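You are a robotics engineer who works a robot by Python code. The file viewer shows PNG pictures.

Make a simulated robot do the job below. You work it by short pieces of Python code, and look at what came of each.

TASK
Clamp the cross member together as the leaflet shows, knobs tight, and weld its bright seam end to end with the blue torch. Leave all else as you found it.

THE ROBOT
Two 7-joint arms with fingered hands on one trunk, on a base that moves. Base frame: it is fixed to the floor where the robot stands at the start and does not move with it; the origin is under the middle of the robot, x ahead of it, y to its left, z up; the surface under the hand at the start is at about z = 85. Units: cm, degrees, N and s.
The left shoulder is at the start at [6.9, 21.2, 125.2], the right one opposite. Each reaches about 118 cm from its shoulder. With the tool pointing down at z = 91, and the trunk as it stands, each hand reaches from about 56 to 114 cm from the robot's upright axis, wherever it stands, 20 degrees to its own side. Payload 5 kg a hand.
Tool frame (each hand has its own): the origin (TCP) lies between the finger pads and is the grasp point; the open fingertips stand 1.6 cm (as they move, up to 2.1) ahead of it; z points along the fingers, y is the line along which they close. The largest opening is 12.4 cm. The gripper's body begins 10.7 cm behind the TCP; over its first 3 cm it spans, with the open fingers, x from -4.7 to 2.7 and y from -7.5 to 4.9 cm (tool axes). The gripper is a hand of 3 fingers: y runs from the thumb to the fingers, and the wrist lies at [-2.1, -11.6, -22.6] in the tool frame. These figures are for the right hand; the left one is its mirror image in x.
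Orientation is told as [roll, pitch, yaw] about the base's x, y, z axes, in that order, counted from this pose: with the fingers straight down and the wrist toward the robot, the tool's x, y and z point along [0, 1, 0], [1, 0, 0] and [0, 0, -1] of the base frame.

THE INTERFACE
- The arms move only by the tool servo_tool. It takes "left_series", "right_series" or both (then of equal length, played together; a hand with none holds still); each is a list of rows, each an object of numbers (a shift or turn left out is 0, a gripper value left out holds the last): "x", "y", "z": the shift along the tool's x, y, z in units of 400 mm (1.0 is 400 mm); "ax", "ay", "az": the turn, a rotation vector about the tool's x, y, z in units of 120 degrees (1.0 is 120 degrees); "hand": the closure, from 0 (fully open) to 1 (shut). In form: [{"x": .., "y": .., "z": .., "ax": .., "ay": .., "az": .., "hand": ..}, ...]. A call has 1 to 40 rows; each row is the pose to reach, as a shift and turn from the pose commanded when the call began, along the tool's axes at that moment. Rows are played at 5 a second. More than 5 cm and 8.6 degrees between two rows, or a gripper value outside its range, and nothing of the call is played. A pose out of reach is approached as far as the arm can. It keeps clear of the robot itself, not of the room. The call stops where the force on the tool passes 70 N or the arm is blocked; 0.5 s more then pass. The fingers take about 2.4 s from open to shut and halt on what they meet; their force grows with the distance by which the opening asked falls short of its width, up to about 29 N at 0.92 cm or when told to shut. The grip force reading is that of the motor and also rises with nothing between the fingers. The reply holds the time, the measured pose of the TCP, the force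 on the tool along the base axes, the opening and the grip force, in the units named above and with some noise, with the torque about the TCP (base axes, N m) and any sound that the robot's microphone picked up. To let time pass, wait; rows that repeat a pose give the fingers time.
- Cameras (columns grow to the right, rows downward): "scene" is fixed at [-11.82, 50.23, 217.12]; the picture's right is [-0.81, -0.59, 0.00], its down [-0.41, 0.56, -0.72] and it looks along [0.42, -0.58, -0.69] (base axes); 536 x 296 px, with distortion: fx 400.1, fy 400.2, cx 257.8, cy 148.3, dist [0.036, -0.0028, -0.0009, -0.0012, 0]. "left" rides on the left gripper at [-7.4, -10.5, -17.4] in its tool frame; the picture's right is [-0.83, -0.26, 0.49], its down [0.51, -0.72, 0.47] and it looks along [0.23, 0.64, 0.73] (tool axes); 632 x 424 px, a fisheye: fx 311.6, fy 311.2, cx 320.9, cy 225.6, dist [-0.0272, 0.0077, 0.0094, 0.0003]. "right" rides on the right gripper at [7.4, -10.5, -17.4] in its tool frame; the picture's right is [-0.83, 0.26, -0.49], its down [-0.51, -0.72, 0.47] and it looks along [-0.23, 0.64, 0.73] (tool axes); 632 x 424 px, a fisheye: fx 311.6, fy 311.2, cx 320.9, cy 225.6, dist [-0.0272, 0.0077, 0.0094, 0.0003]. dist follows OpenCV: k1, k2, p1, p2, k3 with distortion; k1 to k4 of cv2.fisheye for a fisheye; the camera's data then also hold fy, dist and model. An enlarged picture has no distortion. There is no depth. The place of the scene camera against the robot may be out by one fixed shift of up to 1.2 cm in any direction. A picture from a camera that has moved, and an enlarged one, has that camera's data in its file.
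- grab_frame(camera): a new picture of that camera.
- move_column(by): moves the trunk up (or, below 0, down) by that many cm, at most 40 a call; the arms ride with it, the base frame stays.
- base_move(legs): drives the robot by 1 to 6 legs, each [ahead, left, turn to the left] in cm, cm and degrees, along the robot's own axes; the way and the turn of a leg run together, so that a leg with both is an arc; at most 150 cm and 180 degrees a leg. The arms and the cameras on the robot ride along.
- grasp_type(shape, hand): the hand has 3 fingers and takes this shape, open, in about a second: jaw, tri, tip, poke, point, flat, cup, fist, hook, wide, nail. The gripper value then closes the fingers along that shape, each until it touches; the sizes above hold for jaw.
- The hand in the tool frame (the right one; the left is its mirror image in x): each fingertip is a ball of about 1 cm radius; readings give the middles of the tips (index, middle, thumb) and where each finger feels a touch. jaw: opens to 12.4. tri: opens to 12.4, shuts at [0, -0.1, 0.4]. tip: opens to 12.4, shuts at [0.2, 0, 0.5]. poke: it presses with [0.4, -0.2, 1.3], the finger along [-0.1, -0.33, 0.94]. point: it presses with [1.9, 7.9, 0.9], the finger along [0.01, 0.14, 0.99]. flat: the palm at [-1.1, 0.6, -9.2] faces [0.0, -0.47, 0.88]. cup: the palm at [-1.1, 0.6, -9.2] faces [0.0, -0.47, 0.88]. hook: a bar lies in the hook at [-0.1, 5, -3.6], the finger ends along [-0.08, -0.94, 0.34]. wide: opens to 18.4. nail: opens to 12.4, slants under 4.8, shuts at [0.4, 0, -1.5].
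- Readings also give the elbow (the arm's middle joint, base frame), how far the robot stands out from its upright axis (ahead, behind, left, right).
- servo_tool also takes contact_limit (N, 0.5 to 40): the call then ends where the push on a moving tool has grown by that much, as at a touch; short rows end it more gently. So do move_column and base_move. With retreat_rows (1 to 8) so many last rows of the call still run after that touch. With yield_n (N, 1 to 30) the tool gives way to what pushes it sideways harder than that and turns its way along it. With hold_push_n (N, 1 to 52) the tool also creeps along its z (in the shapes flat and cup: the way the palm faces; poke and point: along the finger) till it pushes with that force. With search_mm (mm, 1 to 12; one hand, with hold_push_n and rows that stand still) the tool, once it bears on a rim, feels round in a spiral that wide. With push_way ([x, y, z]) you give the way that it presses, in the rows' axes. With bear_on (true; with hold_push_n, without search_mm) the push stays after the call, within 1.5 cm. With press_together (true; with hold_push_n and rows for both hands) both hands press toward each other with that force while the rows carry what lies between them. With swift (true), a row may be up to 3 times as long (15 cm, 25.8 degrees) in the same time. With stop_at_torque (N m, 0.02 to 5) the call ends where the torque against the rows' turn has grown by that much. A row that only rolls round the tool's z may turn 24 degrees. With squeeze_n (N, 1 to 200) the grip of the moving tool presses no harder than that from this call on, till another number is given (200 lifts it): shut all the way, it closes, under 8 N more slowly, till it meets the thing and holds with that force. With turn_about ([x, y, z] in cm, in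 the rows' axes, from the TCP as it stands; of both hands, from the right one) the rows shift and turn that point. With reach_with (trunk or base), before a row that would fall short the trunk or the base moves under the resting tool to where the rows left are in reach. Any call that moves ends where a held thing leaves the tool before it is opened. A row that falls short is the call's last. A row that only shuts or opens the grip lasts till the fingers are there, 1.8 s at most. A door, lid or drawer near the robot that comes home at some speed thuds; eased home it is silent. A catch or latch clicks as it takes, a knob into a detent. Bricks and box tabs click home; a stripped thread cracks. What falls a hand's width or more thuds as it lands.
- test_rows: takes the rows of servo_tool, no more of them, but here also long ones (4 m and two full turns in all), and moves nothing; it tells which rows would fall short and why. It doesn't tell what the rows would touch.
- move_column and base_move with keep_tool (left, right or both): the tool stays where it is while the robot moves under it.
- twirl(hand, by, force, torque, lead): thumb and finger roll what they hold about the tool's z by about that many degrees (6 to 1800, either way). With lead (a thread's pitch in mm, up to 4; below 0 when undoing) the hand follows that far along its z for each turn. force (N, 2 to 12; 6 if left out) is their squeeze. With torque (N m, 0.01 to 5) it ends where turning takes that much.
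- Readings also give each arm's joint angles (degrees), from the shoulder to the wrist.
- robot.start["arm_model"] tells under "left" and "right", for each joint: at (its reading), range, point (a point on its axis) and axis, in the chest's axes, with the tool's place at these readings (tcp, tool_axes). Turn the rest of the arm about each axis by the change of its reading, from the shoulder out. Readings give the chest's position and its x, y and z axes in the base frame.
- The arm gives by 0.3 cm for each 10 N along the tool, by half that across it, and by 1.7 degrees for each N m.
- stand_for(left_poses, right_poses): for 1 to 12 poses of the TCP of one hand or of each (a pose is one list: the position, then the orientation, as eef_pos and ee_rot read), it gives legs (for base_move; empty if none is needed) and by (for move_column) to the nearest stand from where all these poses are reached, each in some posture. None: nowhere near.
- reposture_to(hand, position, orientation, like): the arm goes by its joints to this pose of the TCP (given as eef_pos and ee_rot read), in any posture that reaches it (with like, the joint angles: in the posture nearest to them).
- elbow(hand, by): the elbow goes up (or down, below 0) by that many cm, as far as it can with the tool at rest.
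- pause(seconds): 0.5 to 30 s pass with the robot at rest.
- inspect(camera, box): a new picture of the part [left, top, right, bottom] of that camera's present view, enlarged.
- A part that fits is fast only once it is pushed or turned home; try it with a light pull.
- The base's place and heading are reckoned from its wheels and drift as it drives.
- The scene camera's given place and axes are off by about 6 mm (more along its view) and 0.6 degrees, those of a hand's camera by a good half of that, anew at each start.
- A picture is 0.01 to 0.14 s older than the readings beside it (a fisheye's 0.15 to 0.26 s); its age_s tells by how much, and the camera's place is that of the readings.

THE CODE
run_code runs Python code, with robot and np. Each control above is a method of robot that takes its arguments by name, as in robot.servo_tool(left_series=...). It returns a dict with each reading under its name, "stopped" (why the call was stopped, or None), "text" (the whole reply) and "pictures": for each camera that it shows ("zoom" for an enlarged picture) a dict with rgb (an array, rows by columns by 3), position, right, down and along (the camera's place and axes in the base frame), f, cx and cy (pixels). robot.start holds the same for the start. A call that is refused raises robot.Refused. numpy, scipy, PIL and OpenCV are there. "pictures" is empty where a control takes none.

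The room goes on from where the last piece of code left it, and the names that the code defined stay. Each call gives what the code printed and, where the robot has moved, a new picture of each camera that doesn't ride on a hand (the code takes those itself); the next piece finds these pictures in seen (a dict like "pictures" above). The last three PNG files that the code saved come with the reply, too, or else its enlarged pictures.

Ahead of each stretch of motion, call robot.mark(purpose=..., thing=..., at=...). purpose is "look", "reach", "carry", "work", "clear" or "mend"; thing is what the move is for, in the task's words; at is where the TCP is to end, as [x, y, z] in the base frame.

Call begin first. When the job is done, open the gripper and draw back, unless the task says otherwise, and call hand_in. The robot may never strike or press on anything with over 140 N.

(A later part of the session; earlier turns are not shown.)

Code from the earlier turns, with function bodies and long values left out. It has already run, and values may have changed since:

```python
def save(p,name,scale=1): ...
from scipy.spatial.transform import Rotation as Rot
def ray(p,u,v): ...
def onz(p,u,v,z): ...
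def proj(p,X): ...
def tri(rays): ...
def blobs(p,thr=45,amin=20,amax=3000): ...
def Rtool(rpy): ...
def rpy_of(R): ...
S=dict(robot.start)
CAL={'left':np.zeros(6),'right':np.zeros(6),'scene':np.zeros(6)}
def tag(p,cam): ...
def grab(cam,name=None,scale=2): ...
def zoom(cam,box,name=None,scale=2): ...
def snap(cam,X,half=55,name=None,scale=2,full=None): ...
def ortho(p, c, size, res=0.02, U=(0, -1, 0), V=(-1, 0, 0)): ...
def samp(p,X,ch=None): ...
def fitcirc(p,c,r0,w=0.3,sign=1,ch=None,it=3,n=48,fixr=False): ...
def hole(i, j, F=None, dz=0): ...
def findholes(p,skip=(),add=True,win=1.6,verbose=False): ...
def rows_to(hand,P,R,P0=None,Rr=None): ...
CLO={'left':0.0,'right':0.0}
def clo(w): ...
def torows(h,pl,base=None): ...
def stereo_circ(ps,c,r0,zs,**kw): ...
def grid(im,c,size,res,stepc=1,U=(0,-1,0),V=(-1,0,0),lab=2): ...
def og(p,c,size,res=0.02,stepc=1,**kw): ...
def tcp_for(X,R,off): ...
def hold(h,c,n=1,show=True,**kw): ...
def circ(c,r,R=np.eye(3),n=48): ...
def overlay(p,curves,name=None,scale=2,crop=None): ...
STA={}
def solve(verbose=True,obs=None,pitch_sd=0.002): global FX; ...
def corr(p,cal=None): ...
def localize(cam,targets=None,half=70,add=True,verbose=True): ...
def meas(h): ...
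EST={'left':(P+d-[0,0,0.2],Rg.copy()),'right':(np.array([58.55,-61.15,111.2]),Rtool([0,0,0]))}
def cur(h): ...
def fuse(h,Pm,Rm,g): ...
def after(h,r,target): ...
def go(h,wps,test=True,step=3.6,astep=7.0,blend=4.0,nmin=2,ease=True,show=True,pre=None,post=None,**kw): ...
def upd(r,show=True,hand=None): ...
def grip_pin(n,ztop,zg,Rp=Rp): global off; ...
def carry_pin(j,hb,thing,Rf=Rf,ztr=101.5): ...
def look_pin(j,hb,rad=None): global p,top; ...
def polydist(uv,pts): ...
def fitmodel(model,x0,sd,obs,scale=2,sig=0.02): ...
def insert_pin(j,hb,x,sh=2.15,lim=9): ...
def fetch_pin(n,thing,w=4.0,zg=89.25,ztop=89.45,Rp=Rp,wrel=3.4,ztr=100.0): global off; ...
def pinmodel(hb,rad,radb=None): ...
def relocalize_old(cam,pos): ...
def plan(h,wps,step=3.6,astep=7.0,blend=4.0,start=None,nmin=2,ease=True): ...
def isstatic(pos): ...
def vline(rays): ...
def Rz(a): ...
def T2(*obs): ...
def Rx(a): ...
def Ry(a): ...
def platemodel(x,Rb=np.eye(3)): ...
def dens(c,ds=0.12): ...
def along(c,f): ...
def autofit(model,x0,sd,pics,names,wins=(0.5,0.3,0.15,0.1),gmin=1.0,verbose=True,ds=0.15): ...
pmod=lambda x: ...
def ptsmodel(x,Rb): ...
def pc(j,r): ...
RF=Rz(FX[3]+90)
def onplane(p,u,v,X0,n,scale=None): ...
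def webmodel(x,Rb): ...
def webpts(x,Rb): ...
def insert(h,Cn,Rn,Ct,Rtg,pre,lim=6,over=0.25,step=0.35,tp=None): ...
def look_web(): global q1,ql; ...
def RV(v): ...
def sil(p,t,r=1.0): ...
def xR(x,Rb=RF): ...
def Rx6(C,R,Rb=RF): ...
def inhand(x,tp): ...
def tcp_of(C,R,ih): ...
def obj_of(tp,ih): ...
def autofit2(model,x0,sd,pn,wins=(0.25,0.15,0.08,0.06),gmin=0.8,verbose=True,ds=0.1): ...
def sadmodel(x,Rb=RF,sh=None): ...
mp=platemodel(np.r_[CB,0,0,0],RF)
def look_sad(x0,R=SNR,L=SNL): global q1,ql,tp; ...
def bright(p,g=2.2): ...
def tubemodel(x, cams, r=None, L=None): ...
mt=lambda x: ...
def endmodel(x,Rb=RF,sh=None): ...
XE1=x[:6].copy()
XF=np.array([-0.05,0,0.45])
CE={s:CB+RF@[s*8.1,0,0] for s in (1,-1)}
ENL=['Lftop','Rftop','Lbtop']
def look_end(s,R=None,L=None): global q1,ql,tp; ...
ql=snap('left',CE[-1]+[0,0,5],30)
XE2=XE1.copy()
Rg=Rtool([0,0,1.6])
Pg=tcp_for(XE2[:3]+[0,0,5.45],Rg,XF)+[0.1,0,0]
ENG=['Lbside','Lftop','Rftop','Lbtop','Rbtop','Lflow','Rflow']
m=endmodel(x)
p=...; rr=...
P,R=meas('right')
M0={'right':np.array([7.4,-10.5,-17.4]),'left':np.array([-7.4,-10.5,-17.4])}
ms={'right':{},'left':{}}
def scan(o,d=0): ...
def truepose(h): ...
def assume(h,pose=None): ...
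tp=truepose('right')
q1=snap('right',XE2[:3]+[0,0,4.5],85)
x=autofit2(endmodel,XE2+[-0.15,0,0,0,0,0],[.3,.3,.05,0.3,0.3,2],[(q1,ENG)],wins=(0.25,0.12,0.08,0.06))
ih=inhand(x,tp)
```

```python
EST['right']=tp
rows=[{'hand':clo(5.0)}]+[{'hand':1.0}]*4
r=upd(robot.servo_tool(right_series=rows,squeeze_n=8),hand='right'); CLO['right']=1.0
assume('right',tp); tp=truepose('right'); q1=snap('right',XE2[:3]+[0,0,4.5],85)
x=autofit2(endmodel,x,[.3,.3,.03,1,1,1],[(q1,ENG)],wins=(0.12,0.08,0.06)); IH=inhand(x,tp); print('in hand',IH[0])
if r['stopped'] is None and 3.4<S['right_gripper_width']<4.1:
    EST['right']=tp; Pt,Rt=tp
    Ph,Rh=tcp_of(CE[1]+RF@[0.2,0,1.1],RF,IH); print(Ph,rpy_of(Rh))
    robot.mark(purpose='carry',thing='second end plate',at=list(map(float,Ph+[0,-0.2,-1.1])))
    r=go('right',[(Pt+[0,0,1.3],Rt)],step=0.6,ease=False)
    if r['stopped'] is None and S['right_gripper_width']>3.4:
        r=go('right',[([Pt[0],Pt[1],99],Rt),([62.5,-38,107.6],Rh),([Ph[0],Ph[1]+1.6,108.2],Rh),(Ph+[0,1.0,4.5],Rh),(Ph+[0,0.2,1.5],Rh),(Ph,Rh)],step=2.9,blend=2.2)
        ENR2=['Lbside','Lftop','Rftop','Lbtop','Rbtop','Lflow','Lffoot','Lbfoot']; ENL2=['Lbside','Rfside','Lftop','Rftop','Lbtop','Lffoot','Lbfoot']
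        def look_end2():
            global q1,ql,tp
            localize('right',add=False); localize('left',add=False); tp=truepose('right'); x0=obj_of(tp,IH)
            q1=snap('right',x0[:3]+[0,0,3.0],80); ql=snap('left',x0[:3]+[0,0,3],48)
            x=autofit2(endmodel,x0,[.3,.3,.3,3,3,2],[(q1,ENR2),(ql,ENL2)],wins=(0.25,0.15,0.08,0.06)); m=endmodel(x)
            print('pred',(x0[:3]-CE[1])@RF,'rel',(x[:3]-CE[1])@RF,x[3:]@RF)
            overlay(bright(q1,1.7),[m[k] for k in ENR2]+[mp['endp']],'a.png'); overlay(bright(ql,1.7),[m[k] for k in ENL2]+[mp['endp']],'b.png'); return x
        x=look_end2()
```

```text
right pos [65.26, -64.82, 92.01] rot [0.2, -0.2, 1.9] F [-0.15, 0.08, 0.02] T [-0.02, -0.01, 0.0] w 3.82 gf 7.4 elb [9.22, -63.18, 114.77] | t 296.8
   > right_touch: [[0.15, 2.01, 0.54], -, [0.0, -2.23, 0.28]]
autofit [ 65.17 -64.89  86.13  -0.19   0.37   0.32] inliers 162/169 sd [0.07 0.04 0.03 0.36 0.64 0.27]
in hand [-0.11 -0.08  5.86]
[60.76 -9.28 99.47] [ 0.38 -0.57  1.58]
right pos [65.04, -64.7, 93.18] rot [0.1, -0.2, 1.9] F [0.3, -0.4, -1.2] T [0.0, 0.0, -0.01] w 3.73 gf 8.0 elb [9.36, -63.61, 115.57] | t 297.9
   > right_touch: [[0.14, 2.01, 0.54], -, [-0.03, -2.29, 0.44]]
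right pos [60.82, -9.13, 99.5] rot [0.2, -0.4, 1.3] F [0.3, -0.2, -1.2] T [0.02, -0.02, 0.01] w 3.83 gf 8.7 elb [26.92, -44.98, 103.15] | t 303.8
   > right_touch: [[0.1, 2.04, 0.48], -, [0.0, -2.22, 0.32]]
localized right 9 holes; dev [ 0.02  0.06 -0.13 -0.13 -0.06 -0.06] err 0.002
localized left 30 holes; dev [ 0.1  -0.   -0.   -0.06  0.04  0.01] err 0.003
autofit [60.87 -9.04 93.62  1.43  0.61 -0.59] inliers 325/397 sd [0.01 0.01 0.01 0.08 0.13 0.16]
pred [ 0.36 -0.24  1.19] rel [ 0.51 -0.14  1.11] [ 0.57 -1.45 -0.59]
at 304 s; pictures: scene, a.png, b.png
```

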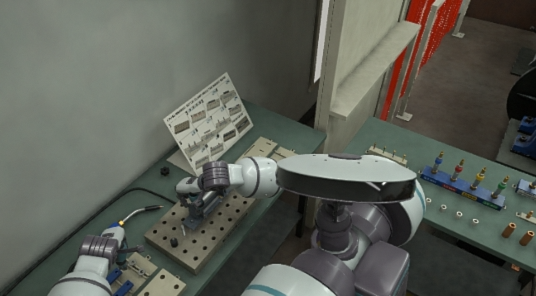

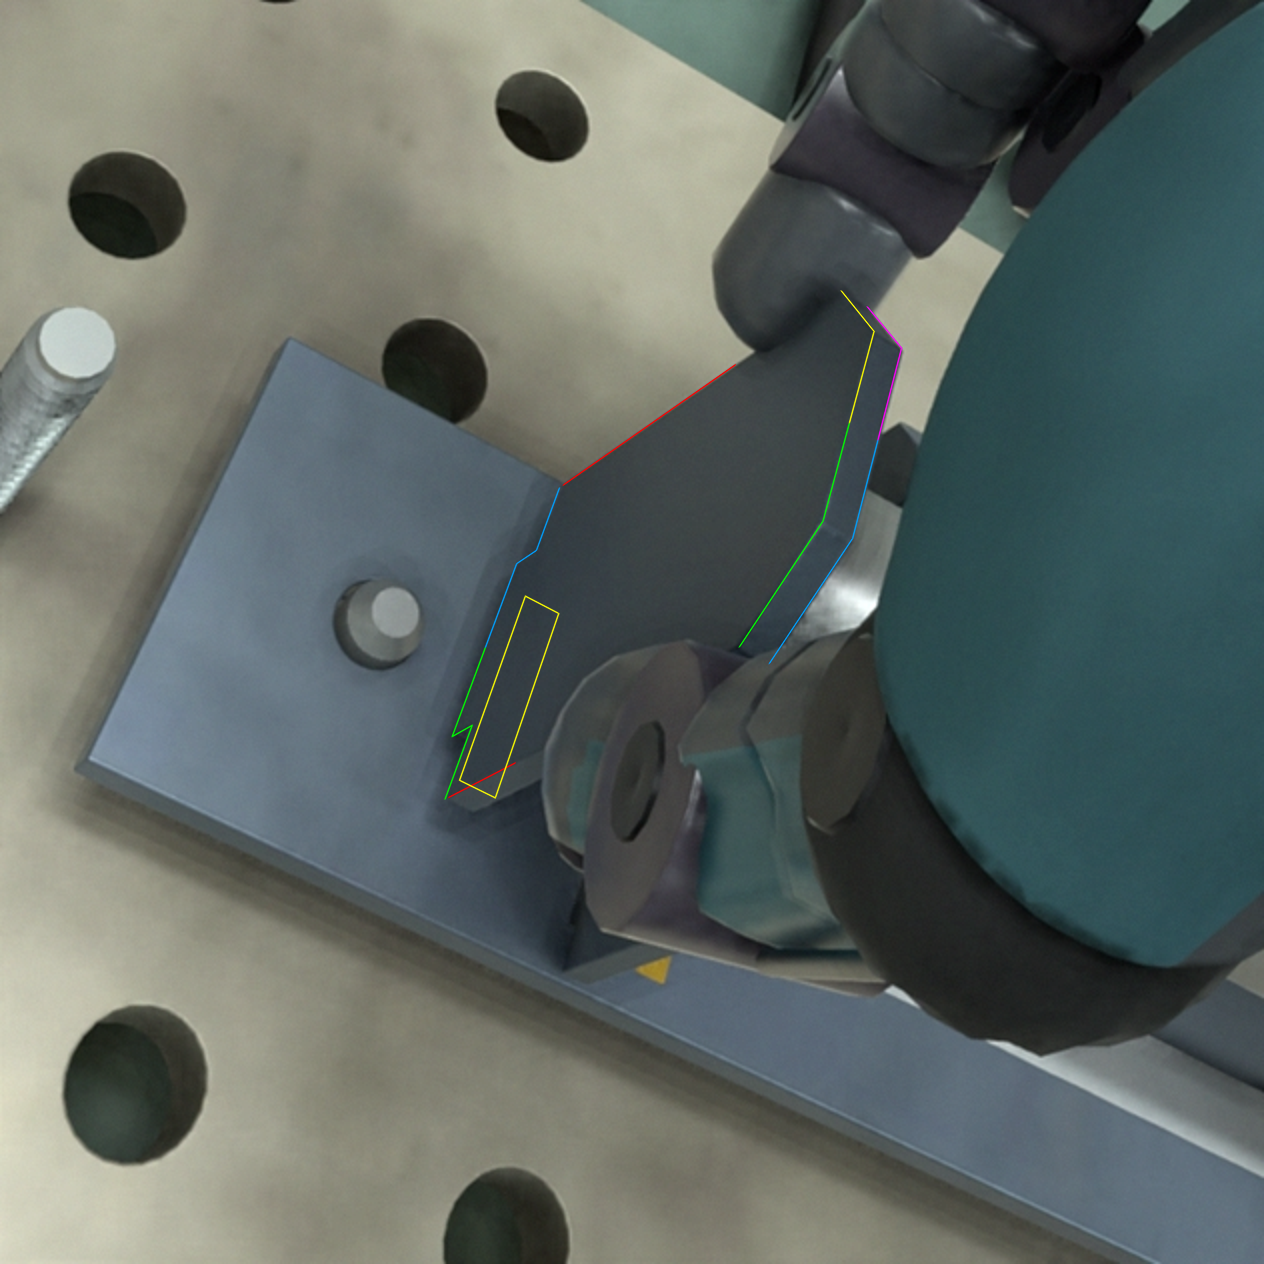

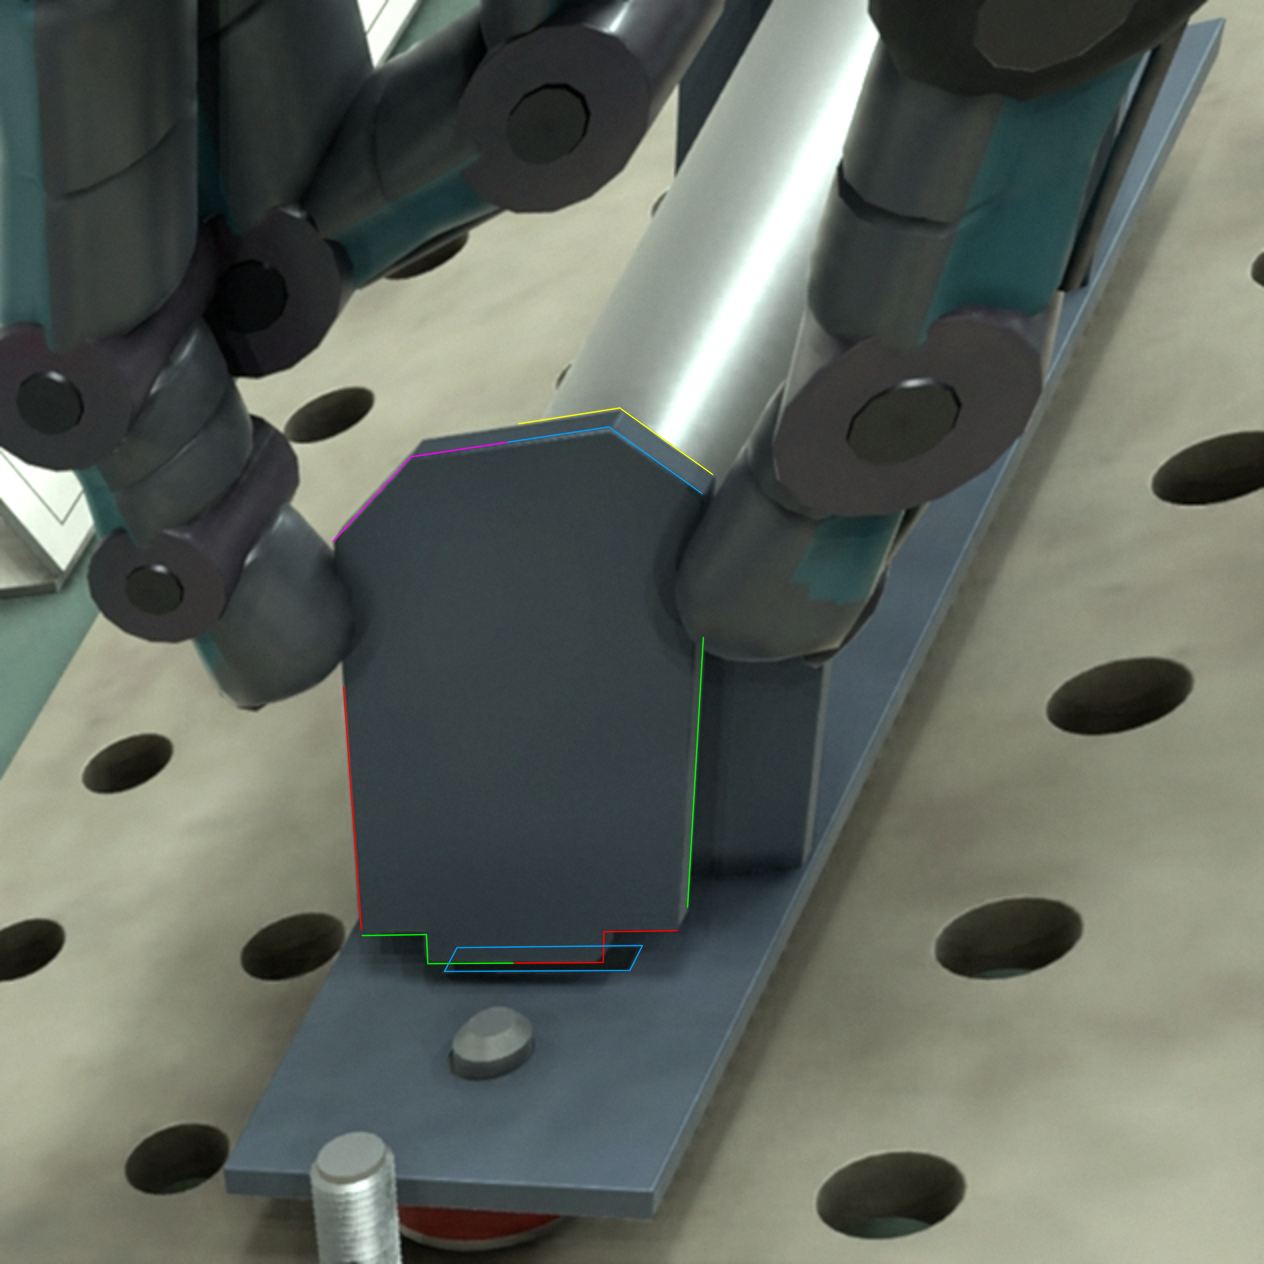

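```python
Cn,Rn=xR(x); IH=inhand(x,tp); EST['right']=tp
P1,R1_=tcp_of(CE[1]+RF@[0.02,0,0.98],RF,IH); P2,_=tcp_of(CE[1]+RF@[0.0,0,0.75],RF,IH)
r=go('right',[(P1,R1_),(P2,R1_)],step=0.25,astep=0.9,blend=0.1,contact_limit=3)
x=look_end2()
```

```text
right pos [60.8, -9.44, 98.98] rot [-1.1, -1.2, 1.9] F [0.8, 0.2, -1.4] T [0.0, 0.01, 0.02] w 3.83 gf 7.9 elb [26.61, -45.52, 103.55] | t 305.4
   > right_touch: [[0.11, 1.98, 0.51], -, [0.0, -2.21, 0.26]]
localized right 11 holes; dev [ 0.01 -0.07  0.06  0.07 -0.03 -0.06] err 0.003
localized left 29 holes; dev [ 0.1   0.01  0.03 -0.04  0.03  0.02] err 0.003
autofit [60.67 -9.43 93.11  1.38  0.29 -0.22] inliers 287/397 sd [0.01 0.01 0.01 0.09 0.14 0.21]
pred [0.02 0.07 0.6 ] rel [0.12 0.07 0.6 ] [ 0.26 -1.38 -0.22]
at 305 s; pictures: scene, a.png, b.png
```

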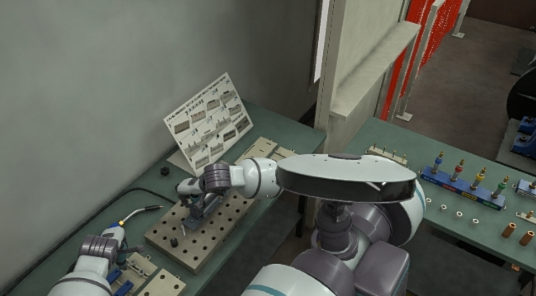

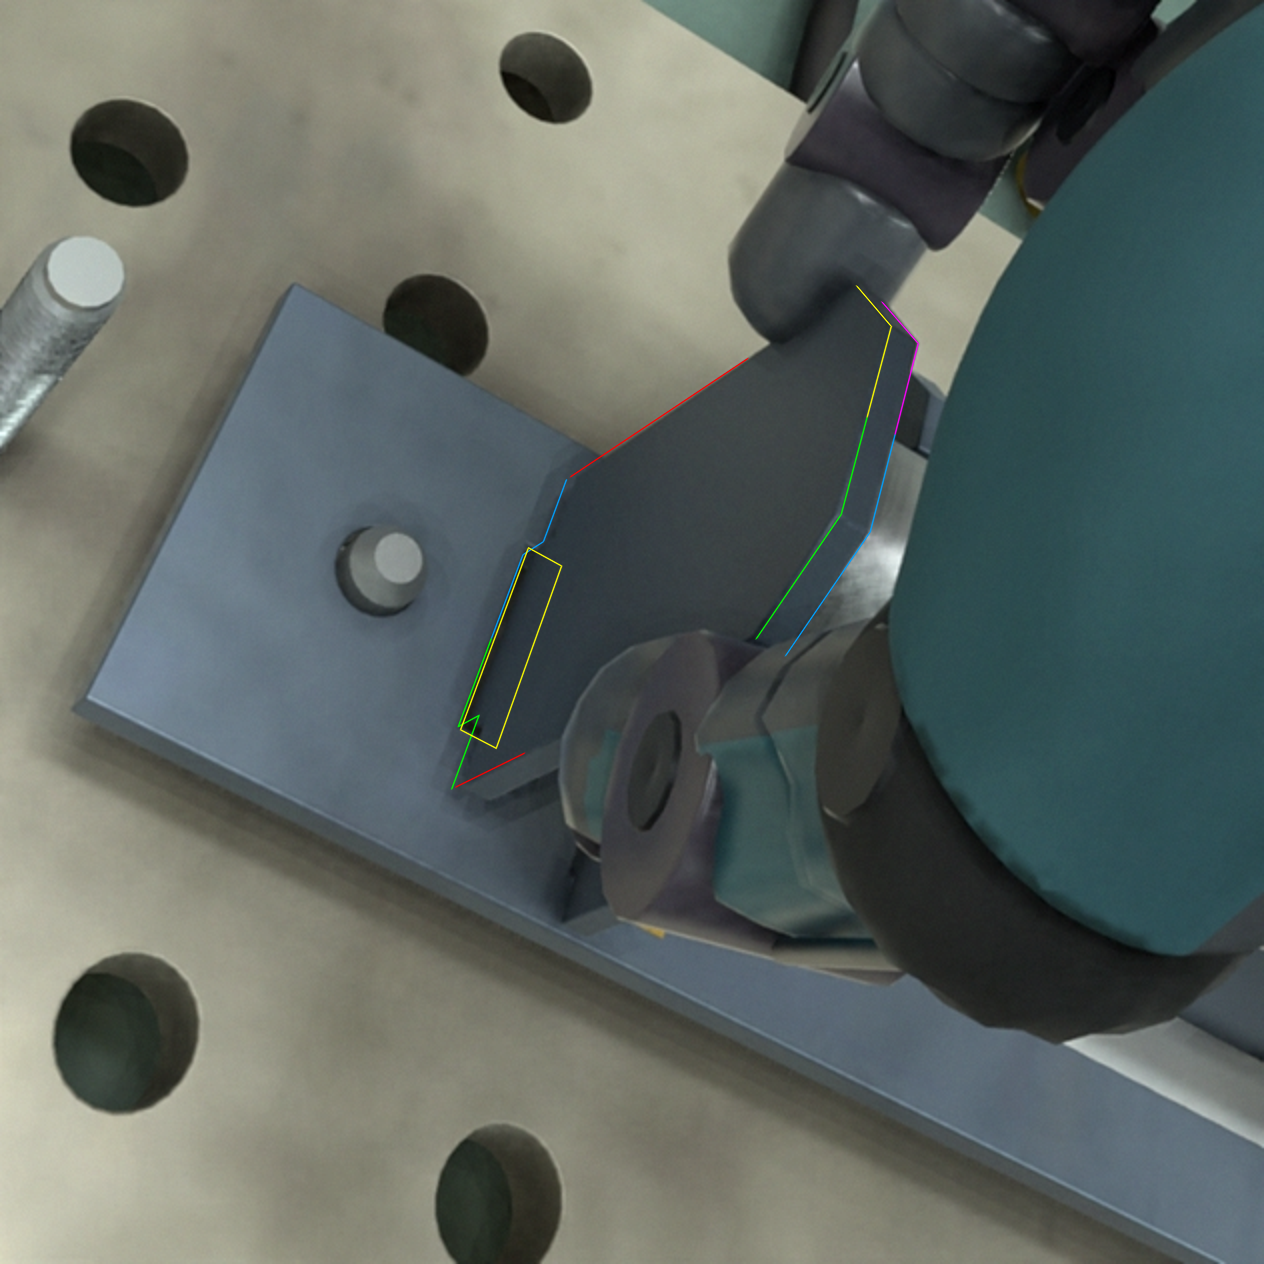

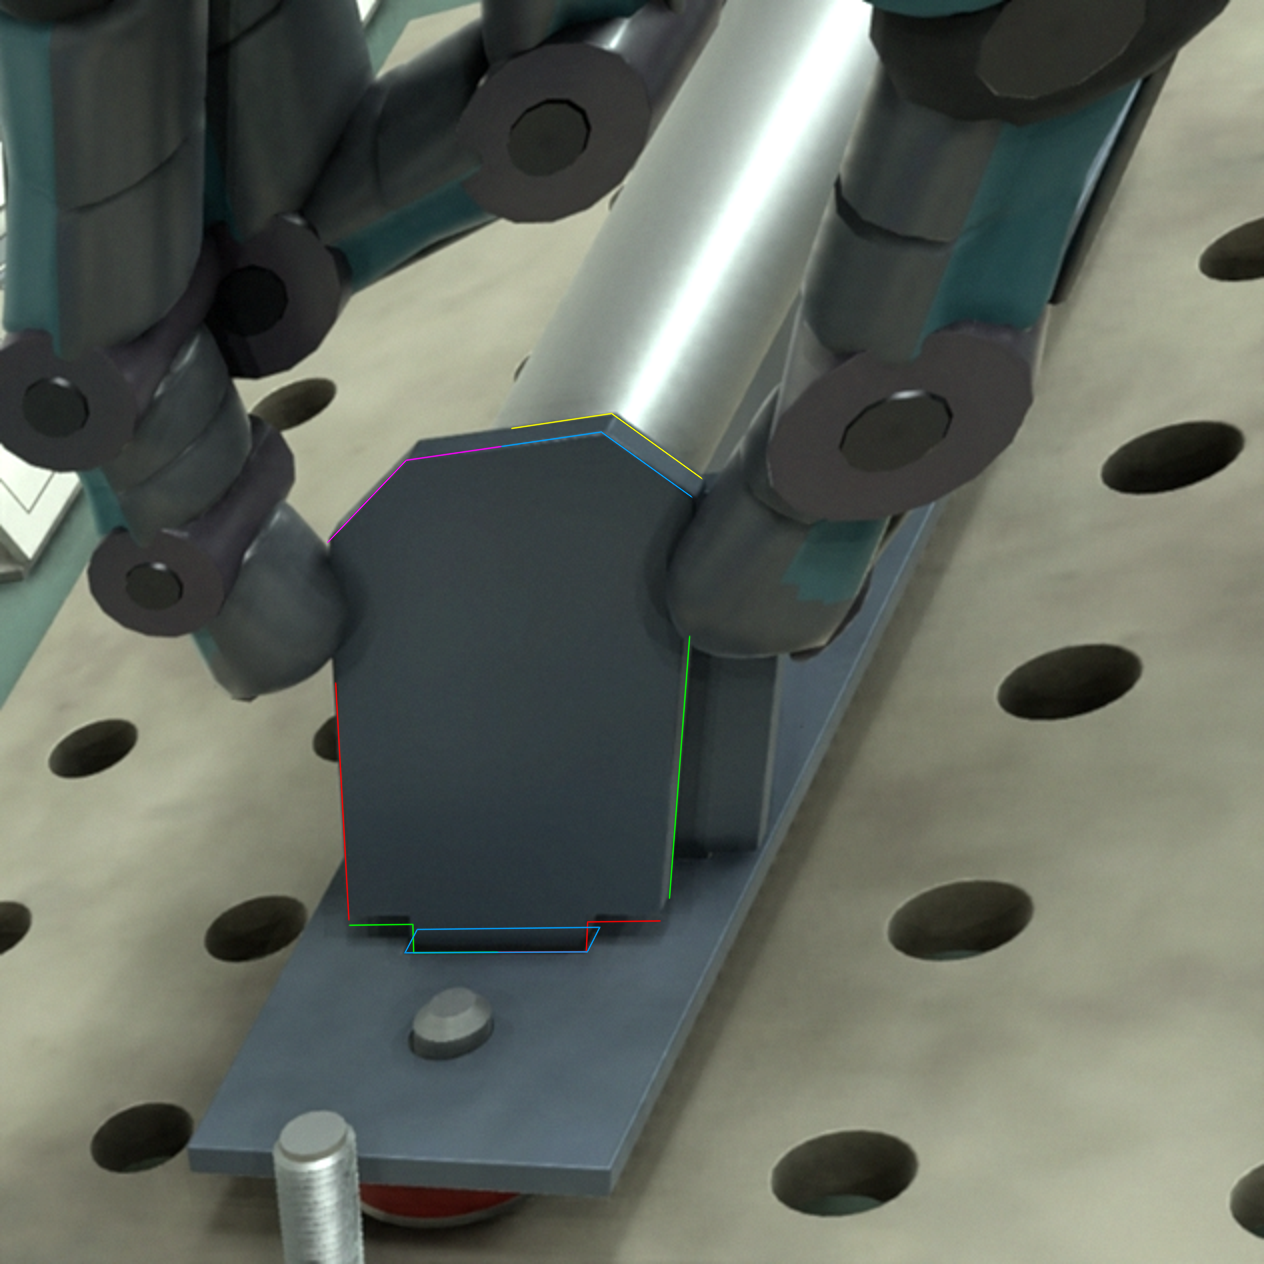

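```python
robot.mark(purpose='work',thing='second end plate',at=[60.85,-9.45,98.3])
EST['right']=tp
r=go('right',[(tp[0]+[0.03,0.0,-0.2],tp[1]),(tp[0]+[0.04,0.0,-1.0],tp[1])],step=0.15,ease=False,contact_limit=6,blend=0.05)
localize('right',add=False); localize('left',add=False); tp=truepose('right')
m=endmodel(np.r_[CE[1],0,0,0])
za=snap('right',CE[1]+RF@[0,0.5,0.5],30); ql=snap('left',CE[1]+[0,0,3],45)
overlay(bright(za,2.5),[m['Lfsh'],m['Lbsh'],m['Lflow']],'a.png'); overlay(bright(ql,1.7),[m[k] for k in ENL+['Lfsh','Lbsh']],'b.png');
```

```text
right pos [60.71, -9.52, 98.34] rot [-1.0, -1.3, 1.9] F [1.2, 0.3, 3.6] T [0.02, 0.02, -0.02] w 3.87 gf 7.6 elb [26.37, -45.3, 103.31] | t 307.1
   > right_touch: [[0.11, 2.02, 0.51], -, [0.03, -2.2, 0.25]]
localized right 10 holes; dev [ 0.01 -0.05 -0.04  0.04 -0.06 -0.03] err 0.003
localized left 29 holes; dev [ 0.09  0.02  0.02 -0.04  0.04  0.02] err 0.003
at 307 s; pictures: scene, a.png, b.png
```

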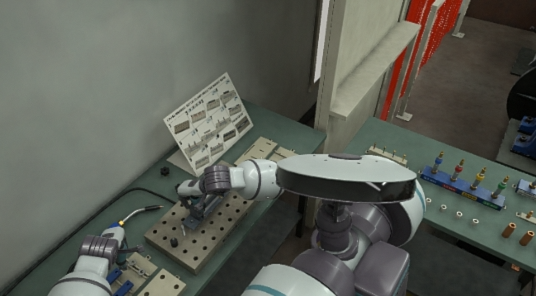

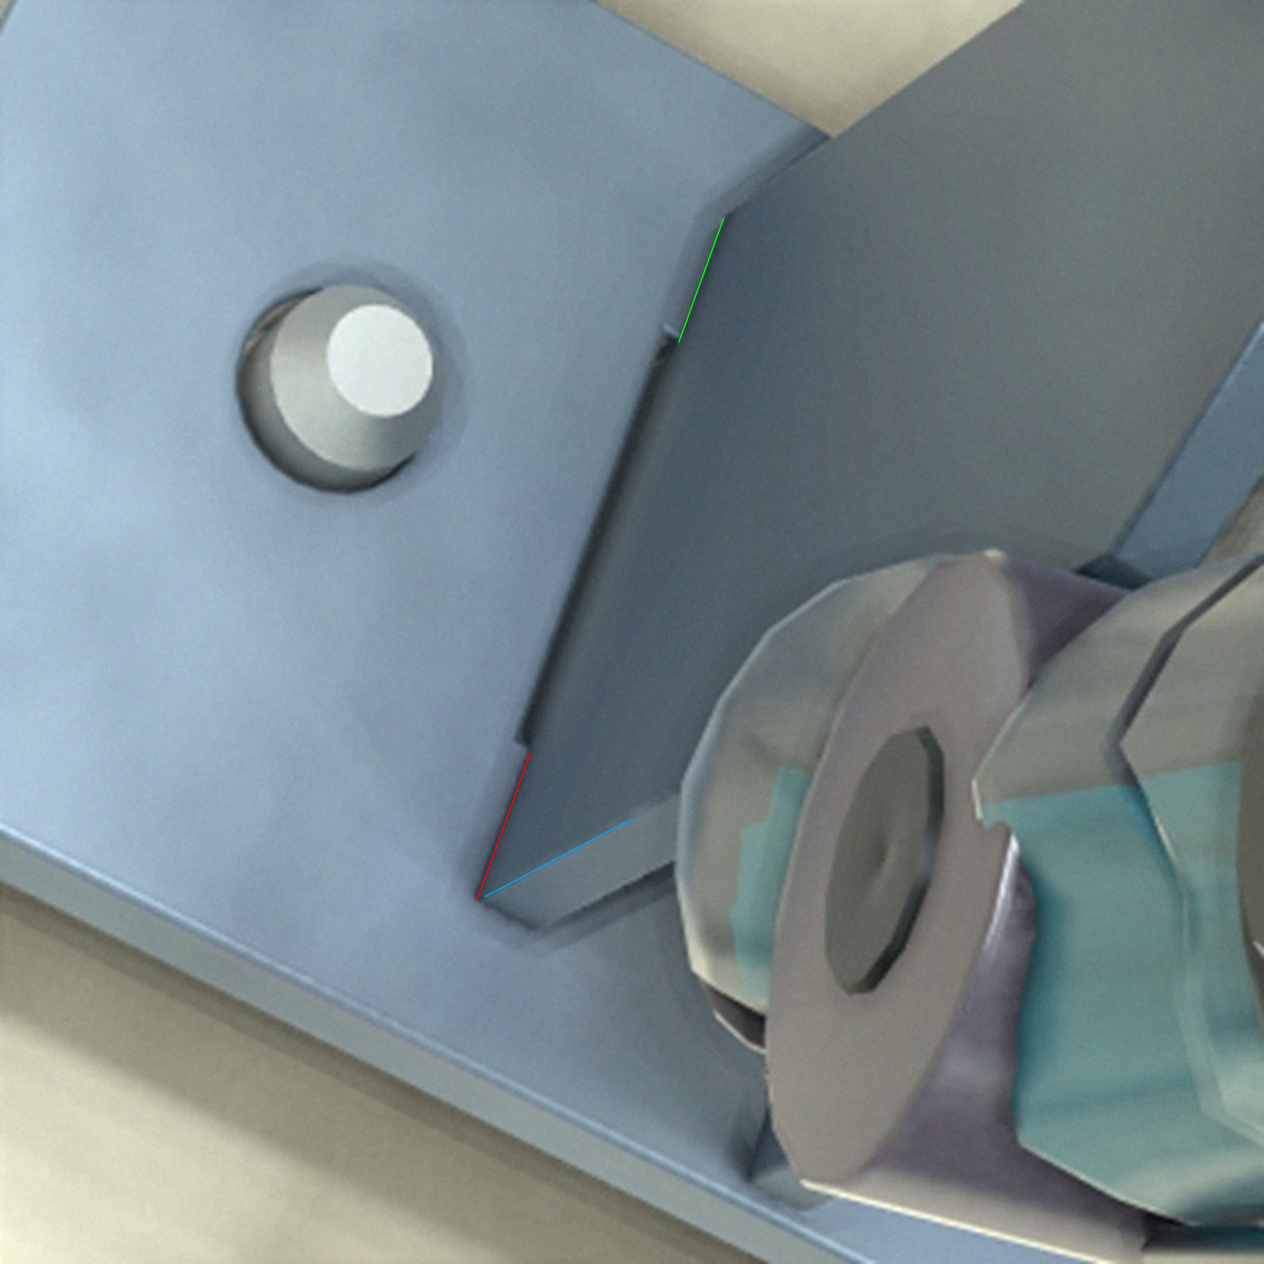

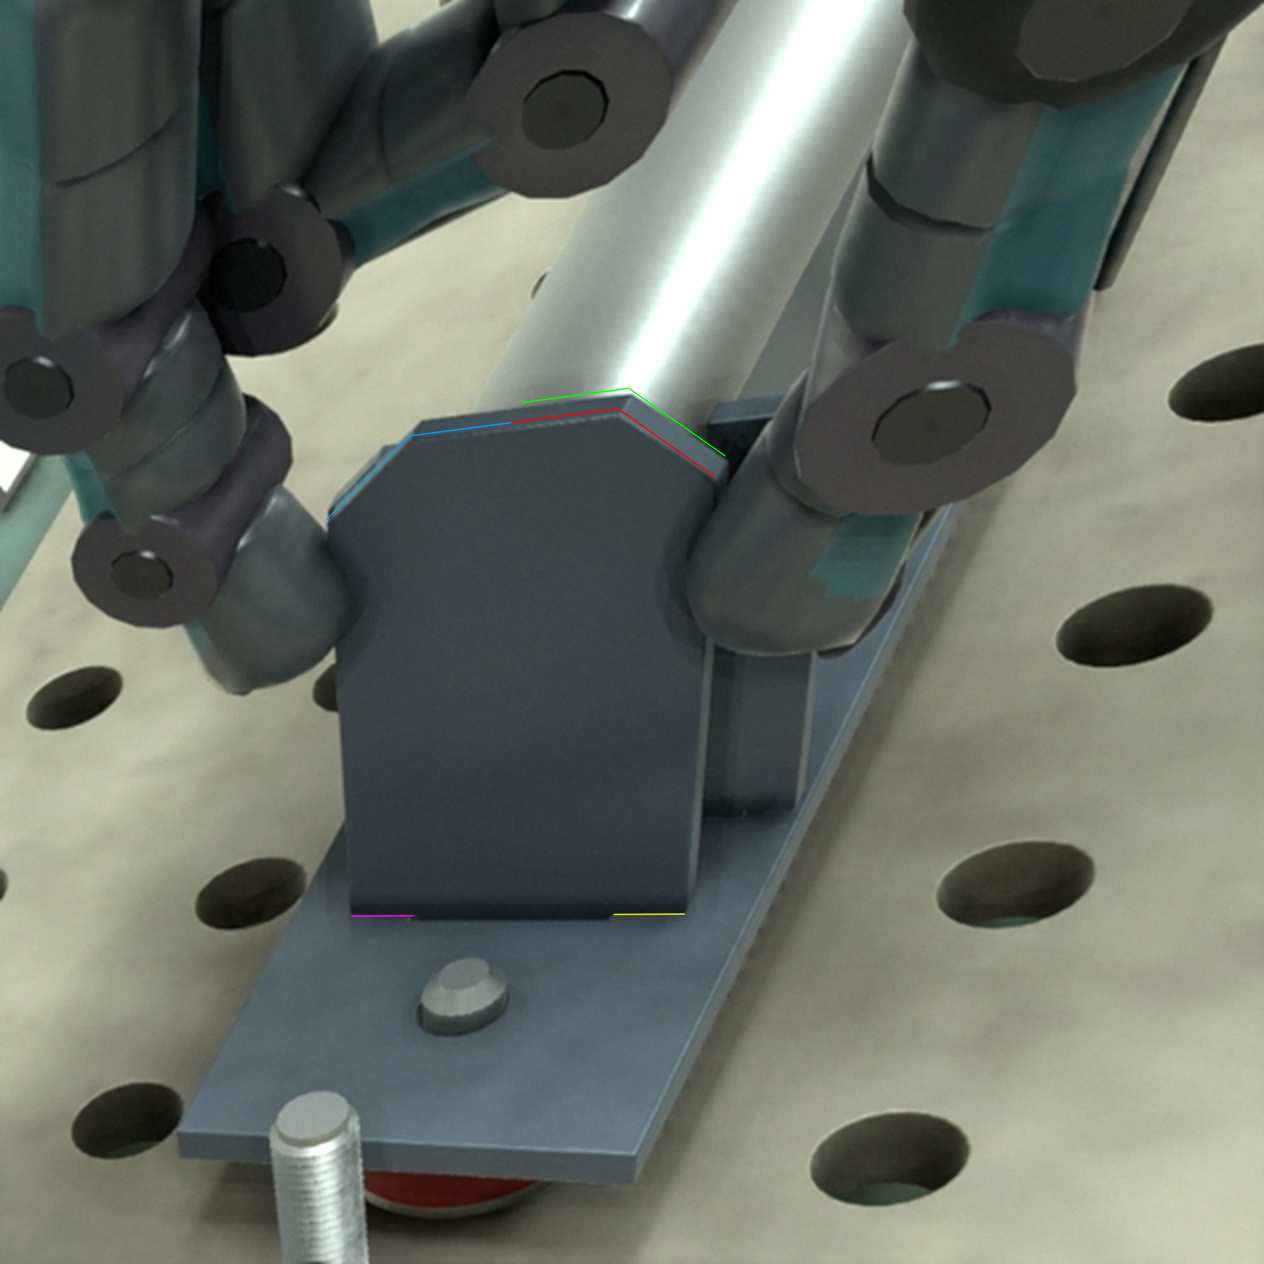

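```python
sa=snap('left',[66.5,23,87.3],105,'a.png'); sb=snap('right',[66.5,21,87.3],65,'b.png'); sc=snap('scene',[66.5,23,87.3],45,'c.png',2.5)
print(corr(sa)['position'],corr(sb)['position'])
am=robot.start['arm_model']; print(am['left'])
```

```text
[ 49.98  20.14 120.54] [ 49.36  -1.8  115.7 ]
{'at': [79.45, 7.58, -37.26, 91.37, 15.94, -99.82, 37.72], 'range': [[-66.0, 170.0], [-23.0, 147.0], [-147.0, 147.0], [2.0, 144.0], [-164.0, 164.0], [-115.0, 115.0], [-172.0, 172.0]], 'point': [[2.0, 12.79, 0.0], [2.0, 21.17, 0.0], [15.98, 23.07, -2.6], [49.42, 25.33, -5.92], [55.78, 17.23, 4.4], [61.81, -0.88, 27.58], [66.72, -0.88, 25.09]], 'axis': [[0.0, -1.0, 0.0], [0.1831, 0.0, 0.9831], [-0.9745, -0.1319, 0.1815], [-0.0076, -0.789, -0.6144], [-0.2008, 0.6031, -0.772], [-0.2762, -0.7909, -0.546], [-0.8919, -0.0007, 0.4523]], 'slides': [False, False, False, False, False, False, False], 'tcp': [82.13, -3.0, 12.43], 'tool_axes': [[-0.0006, 1.0, 0.0004], [0.898, 0.0004, 0.4401], [0.4401, 0.0007, -0.898]]}
at 307 s; pictures: a.png, b.png, c.png
```

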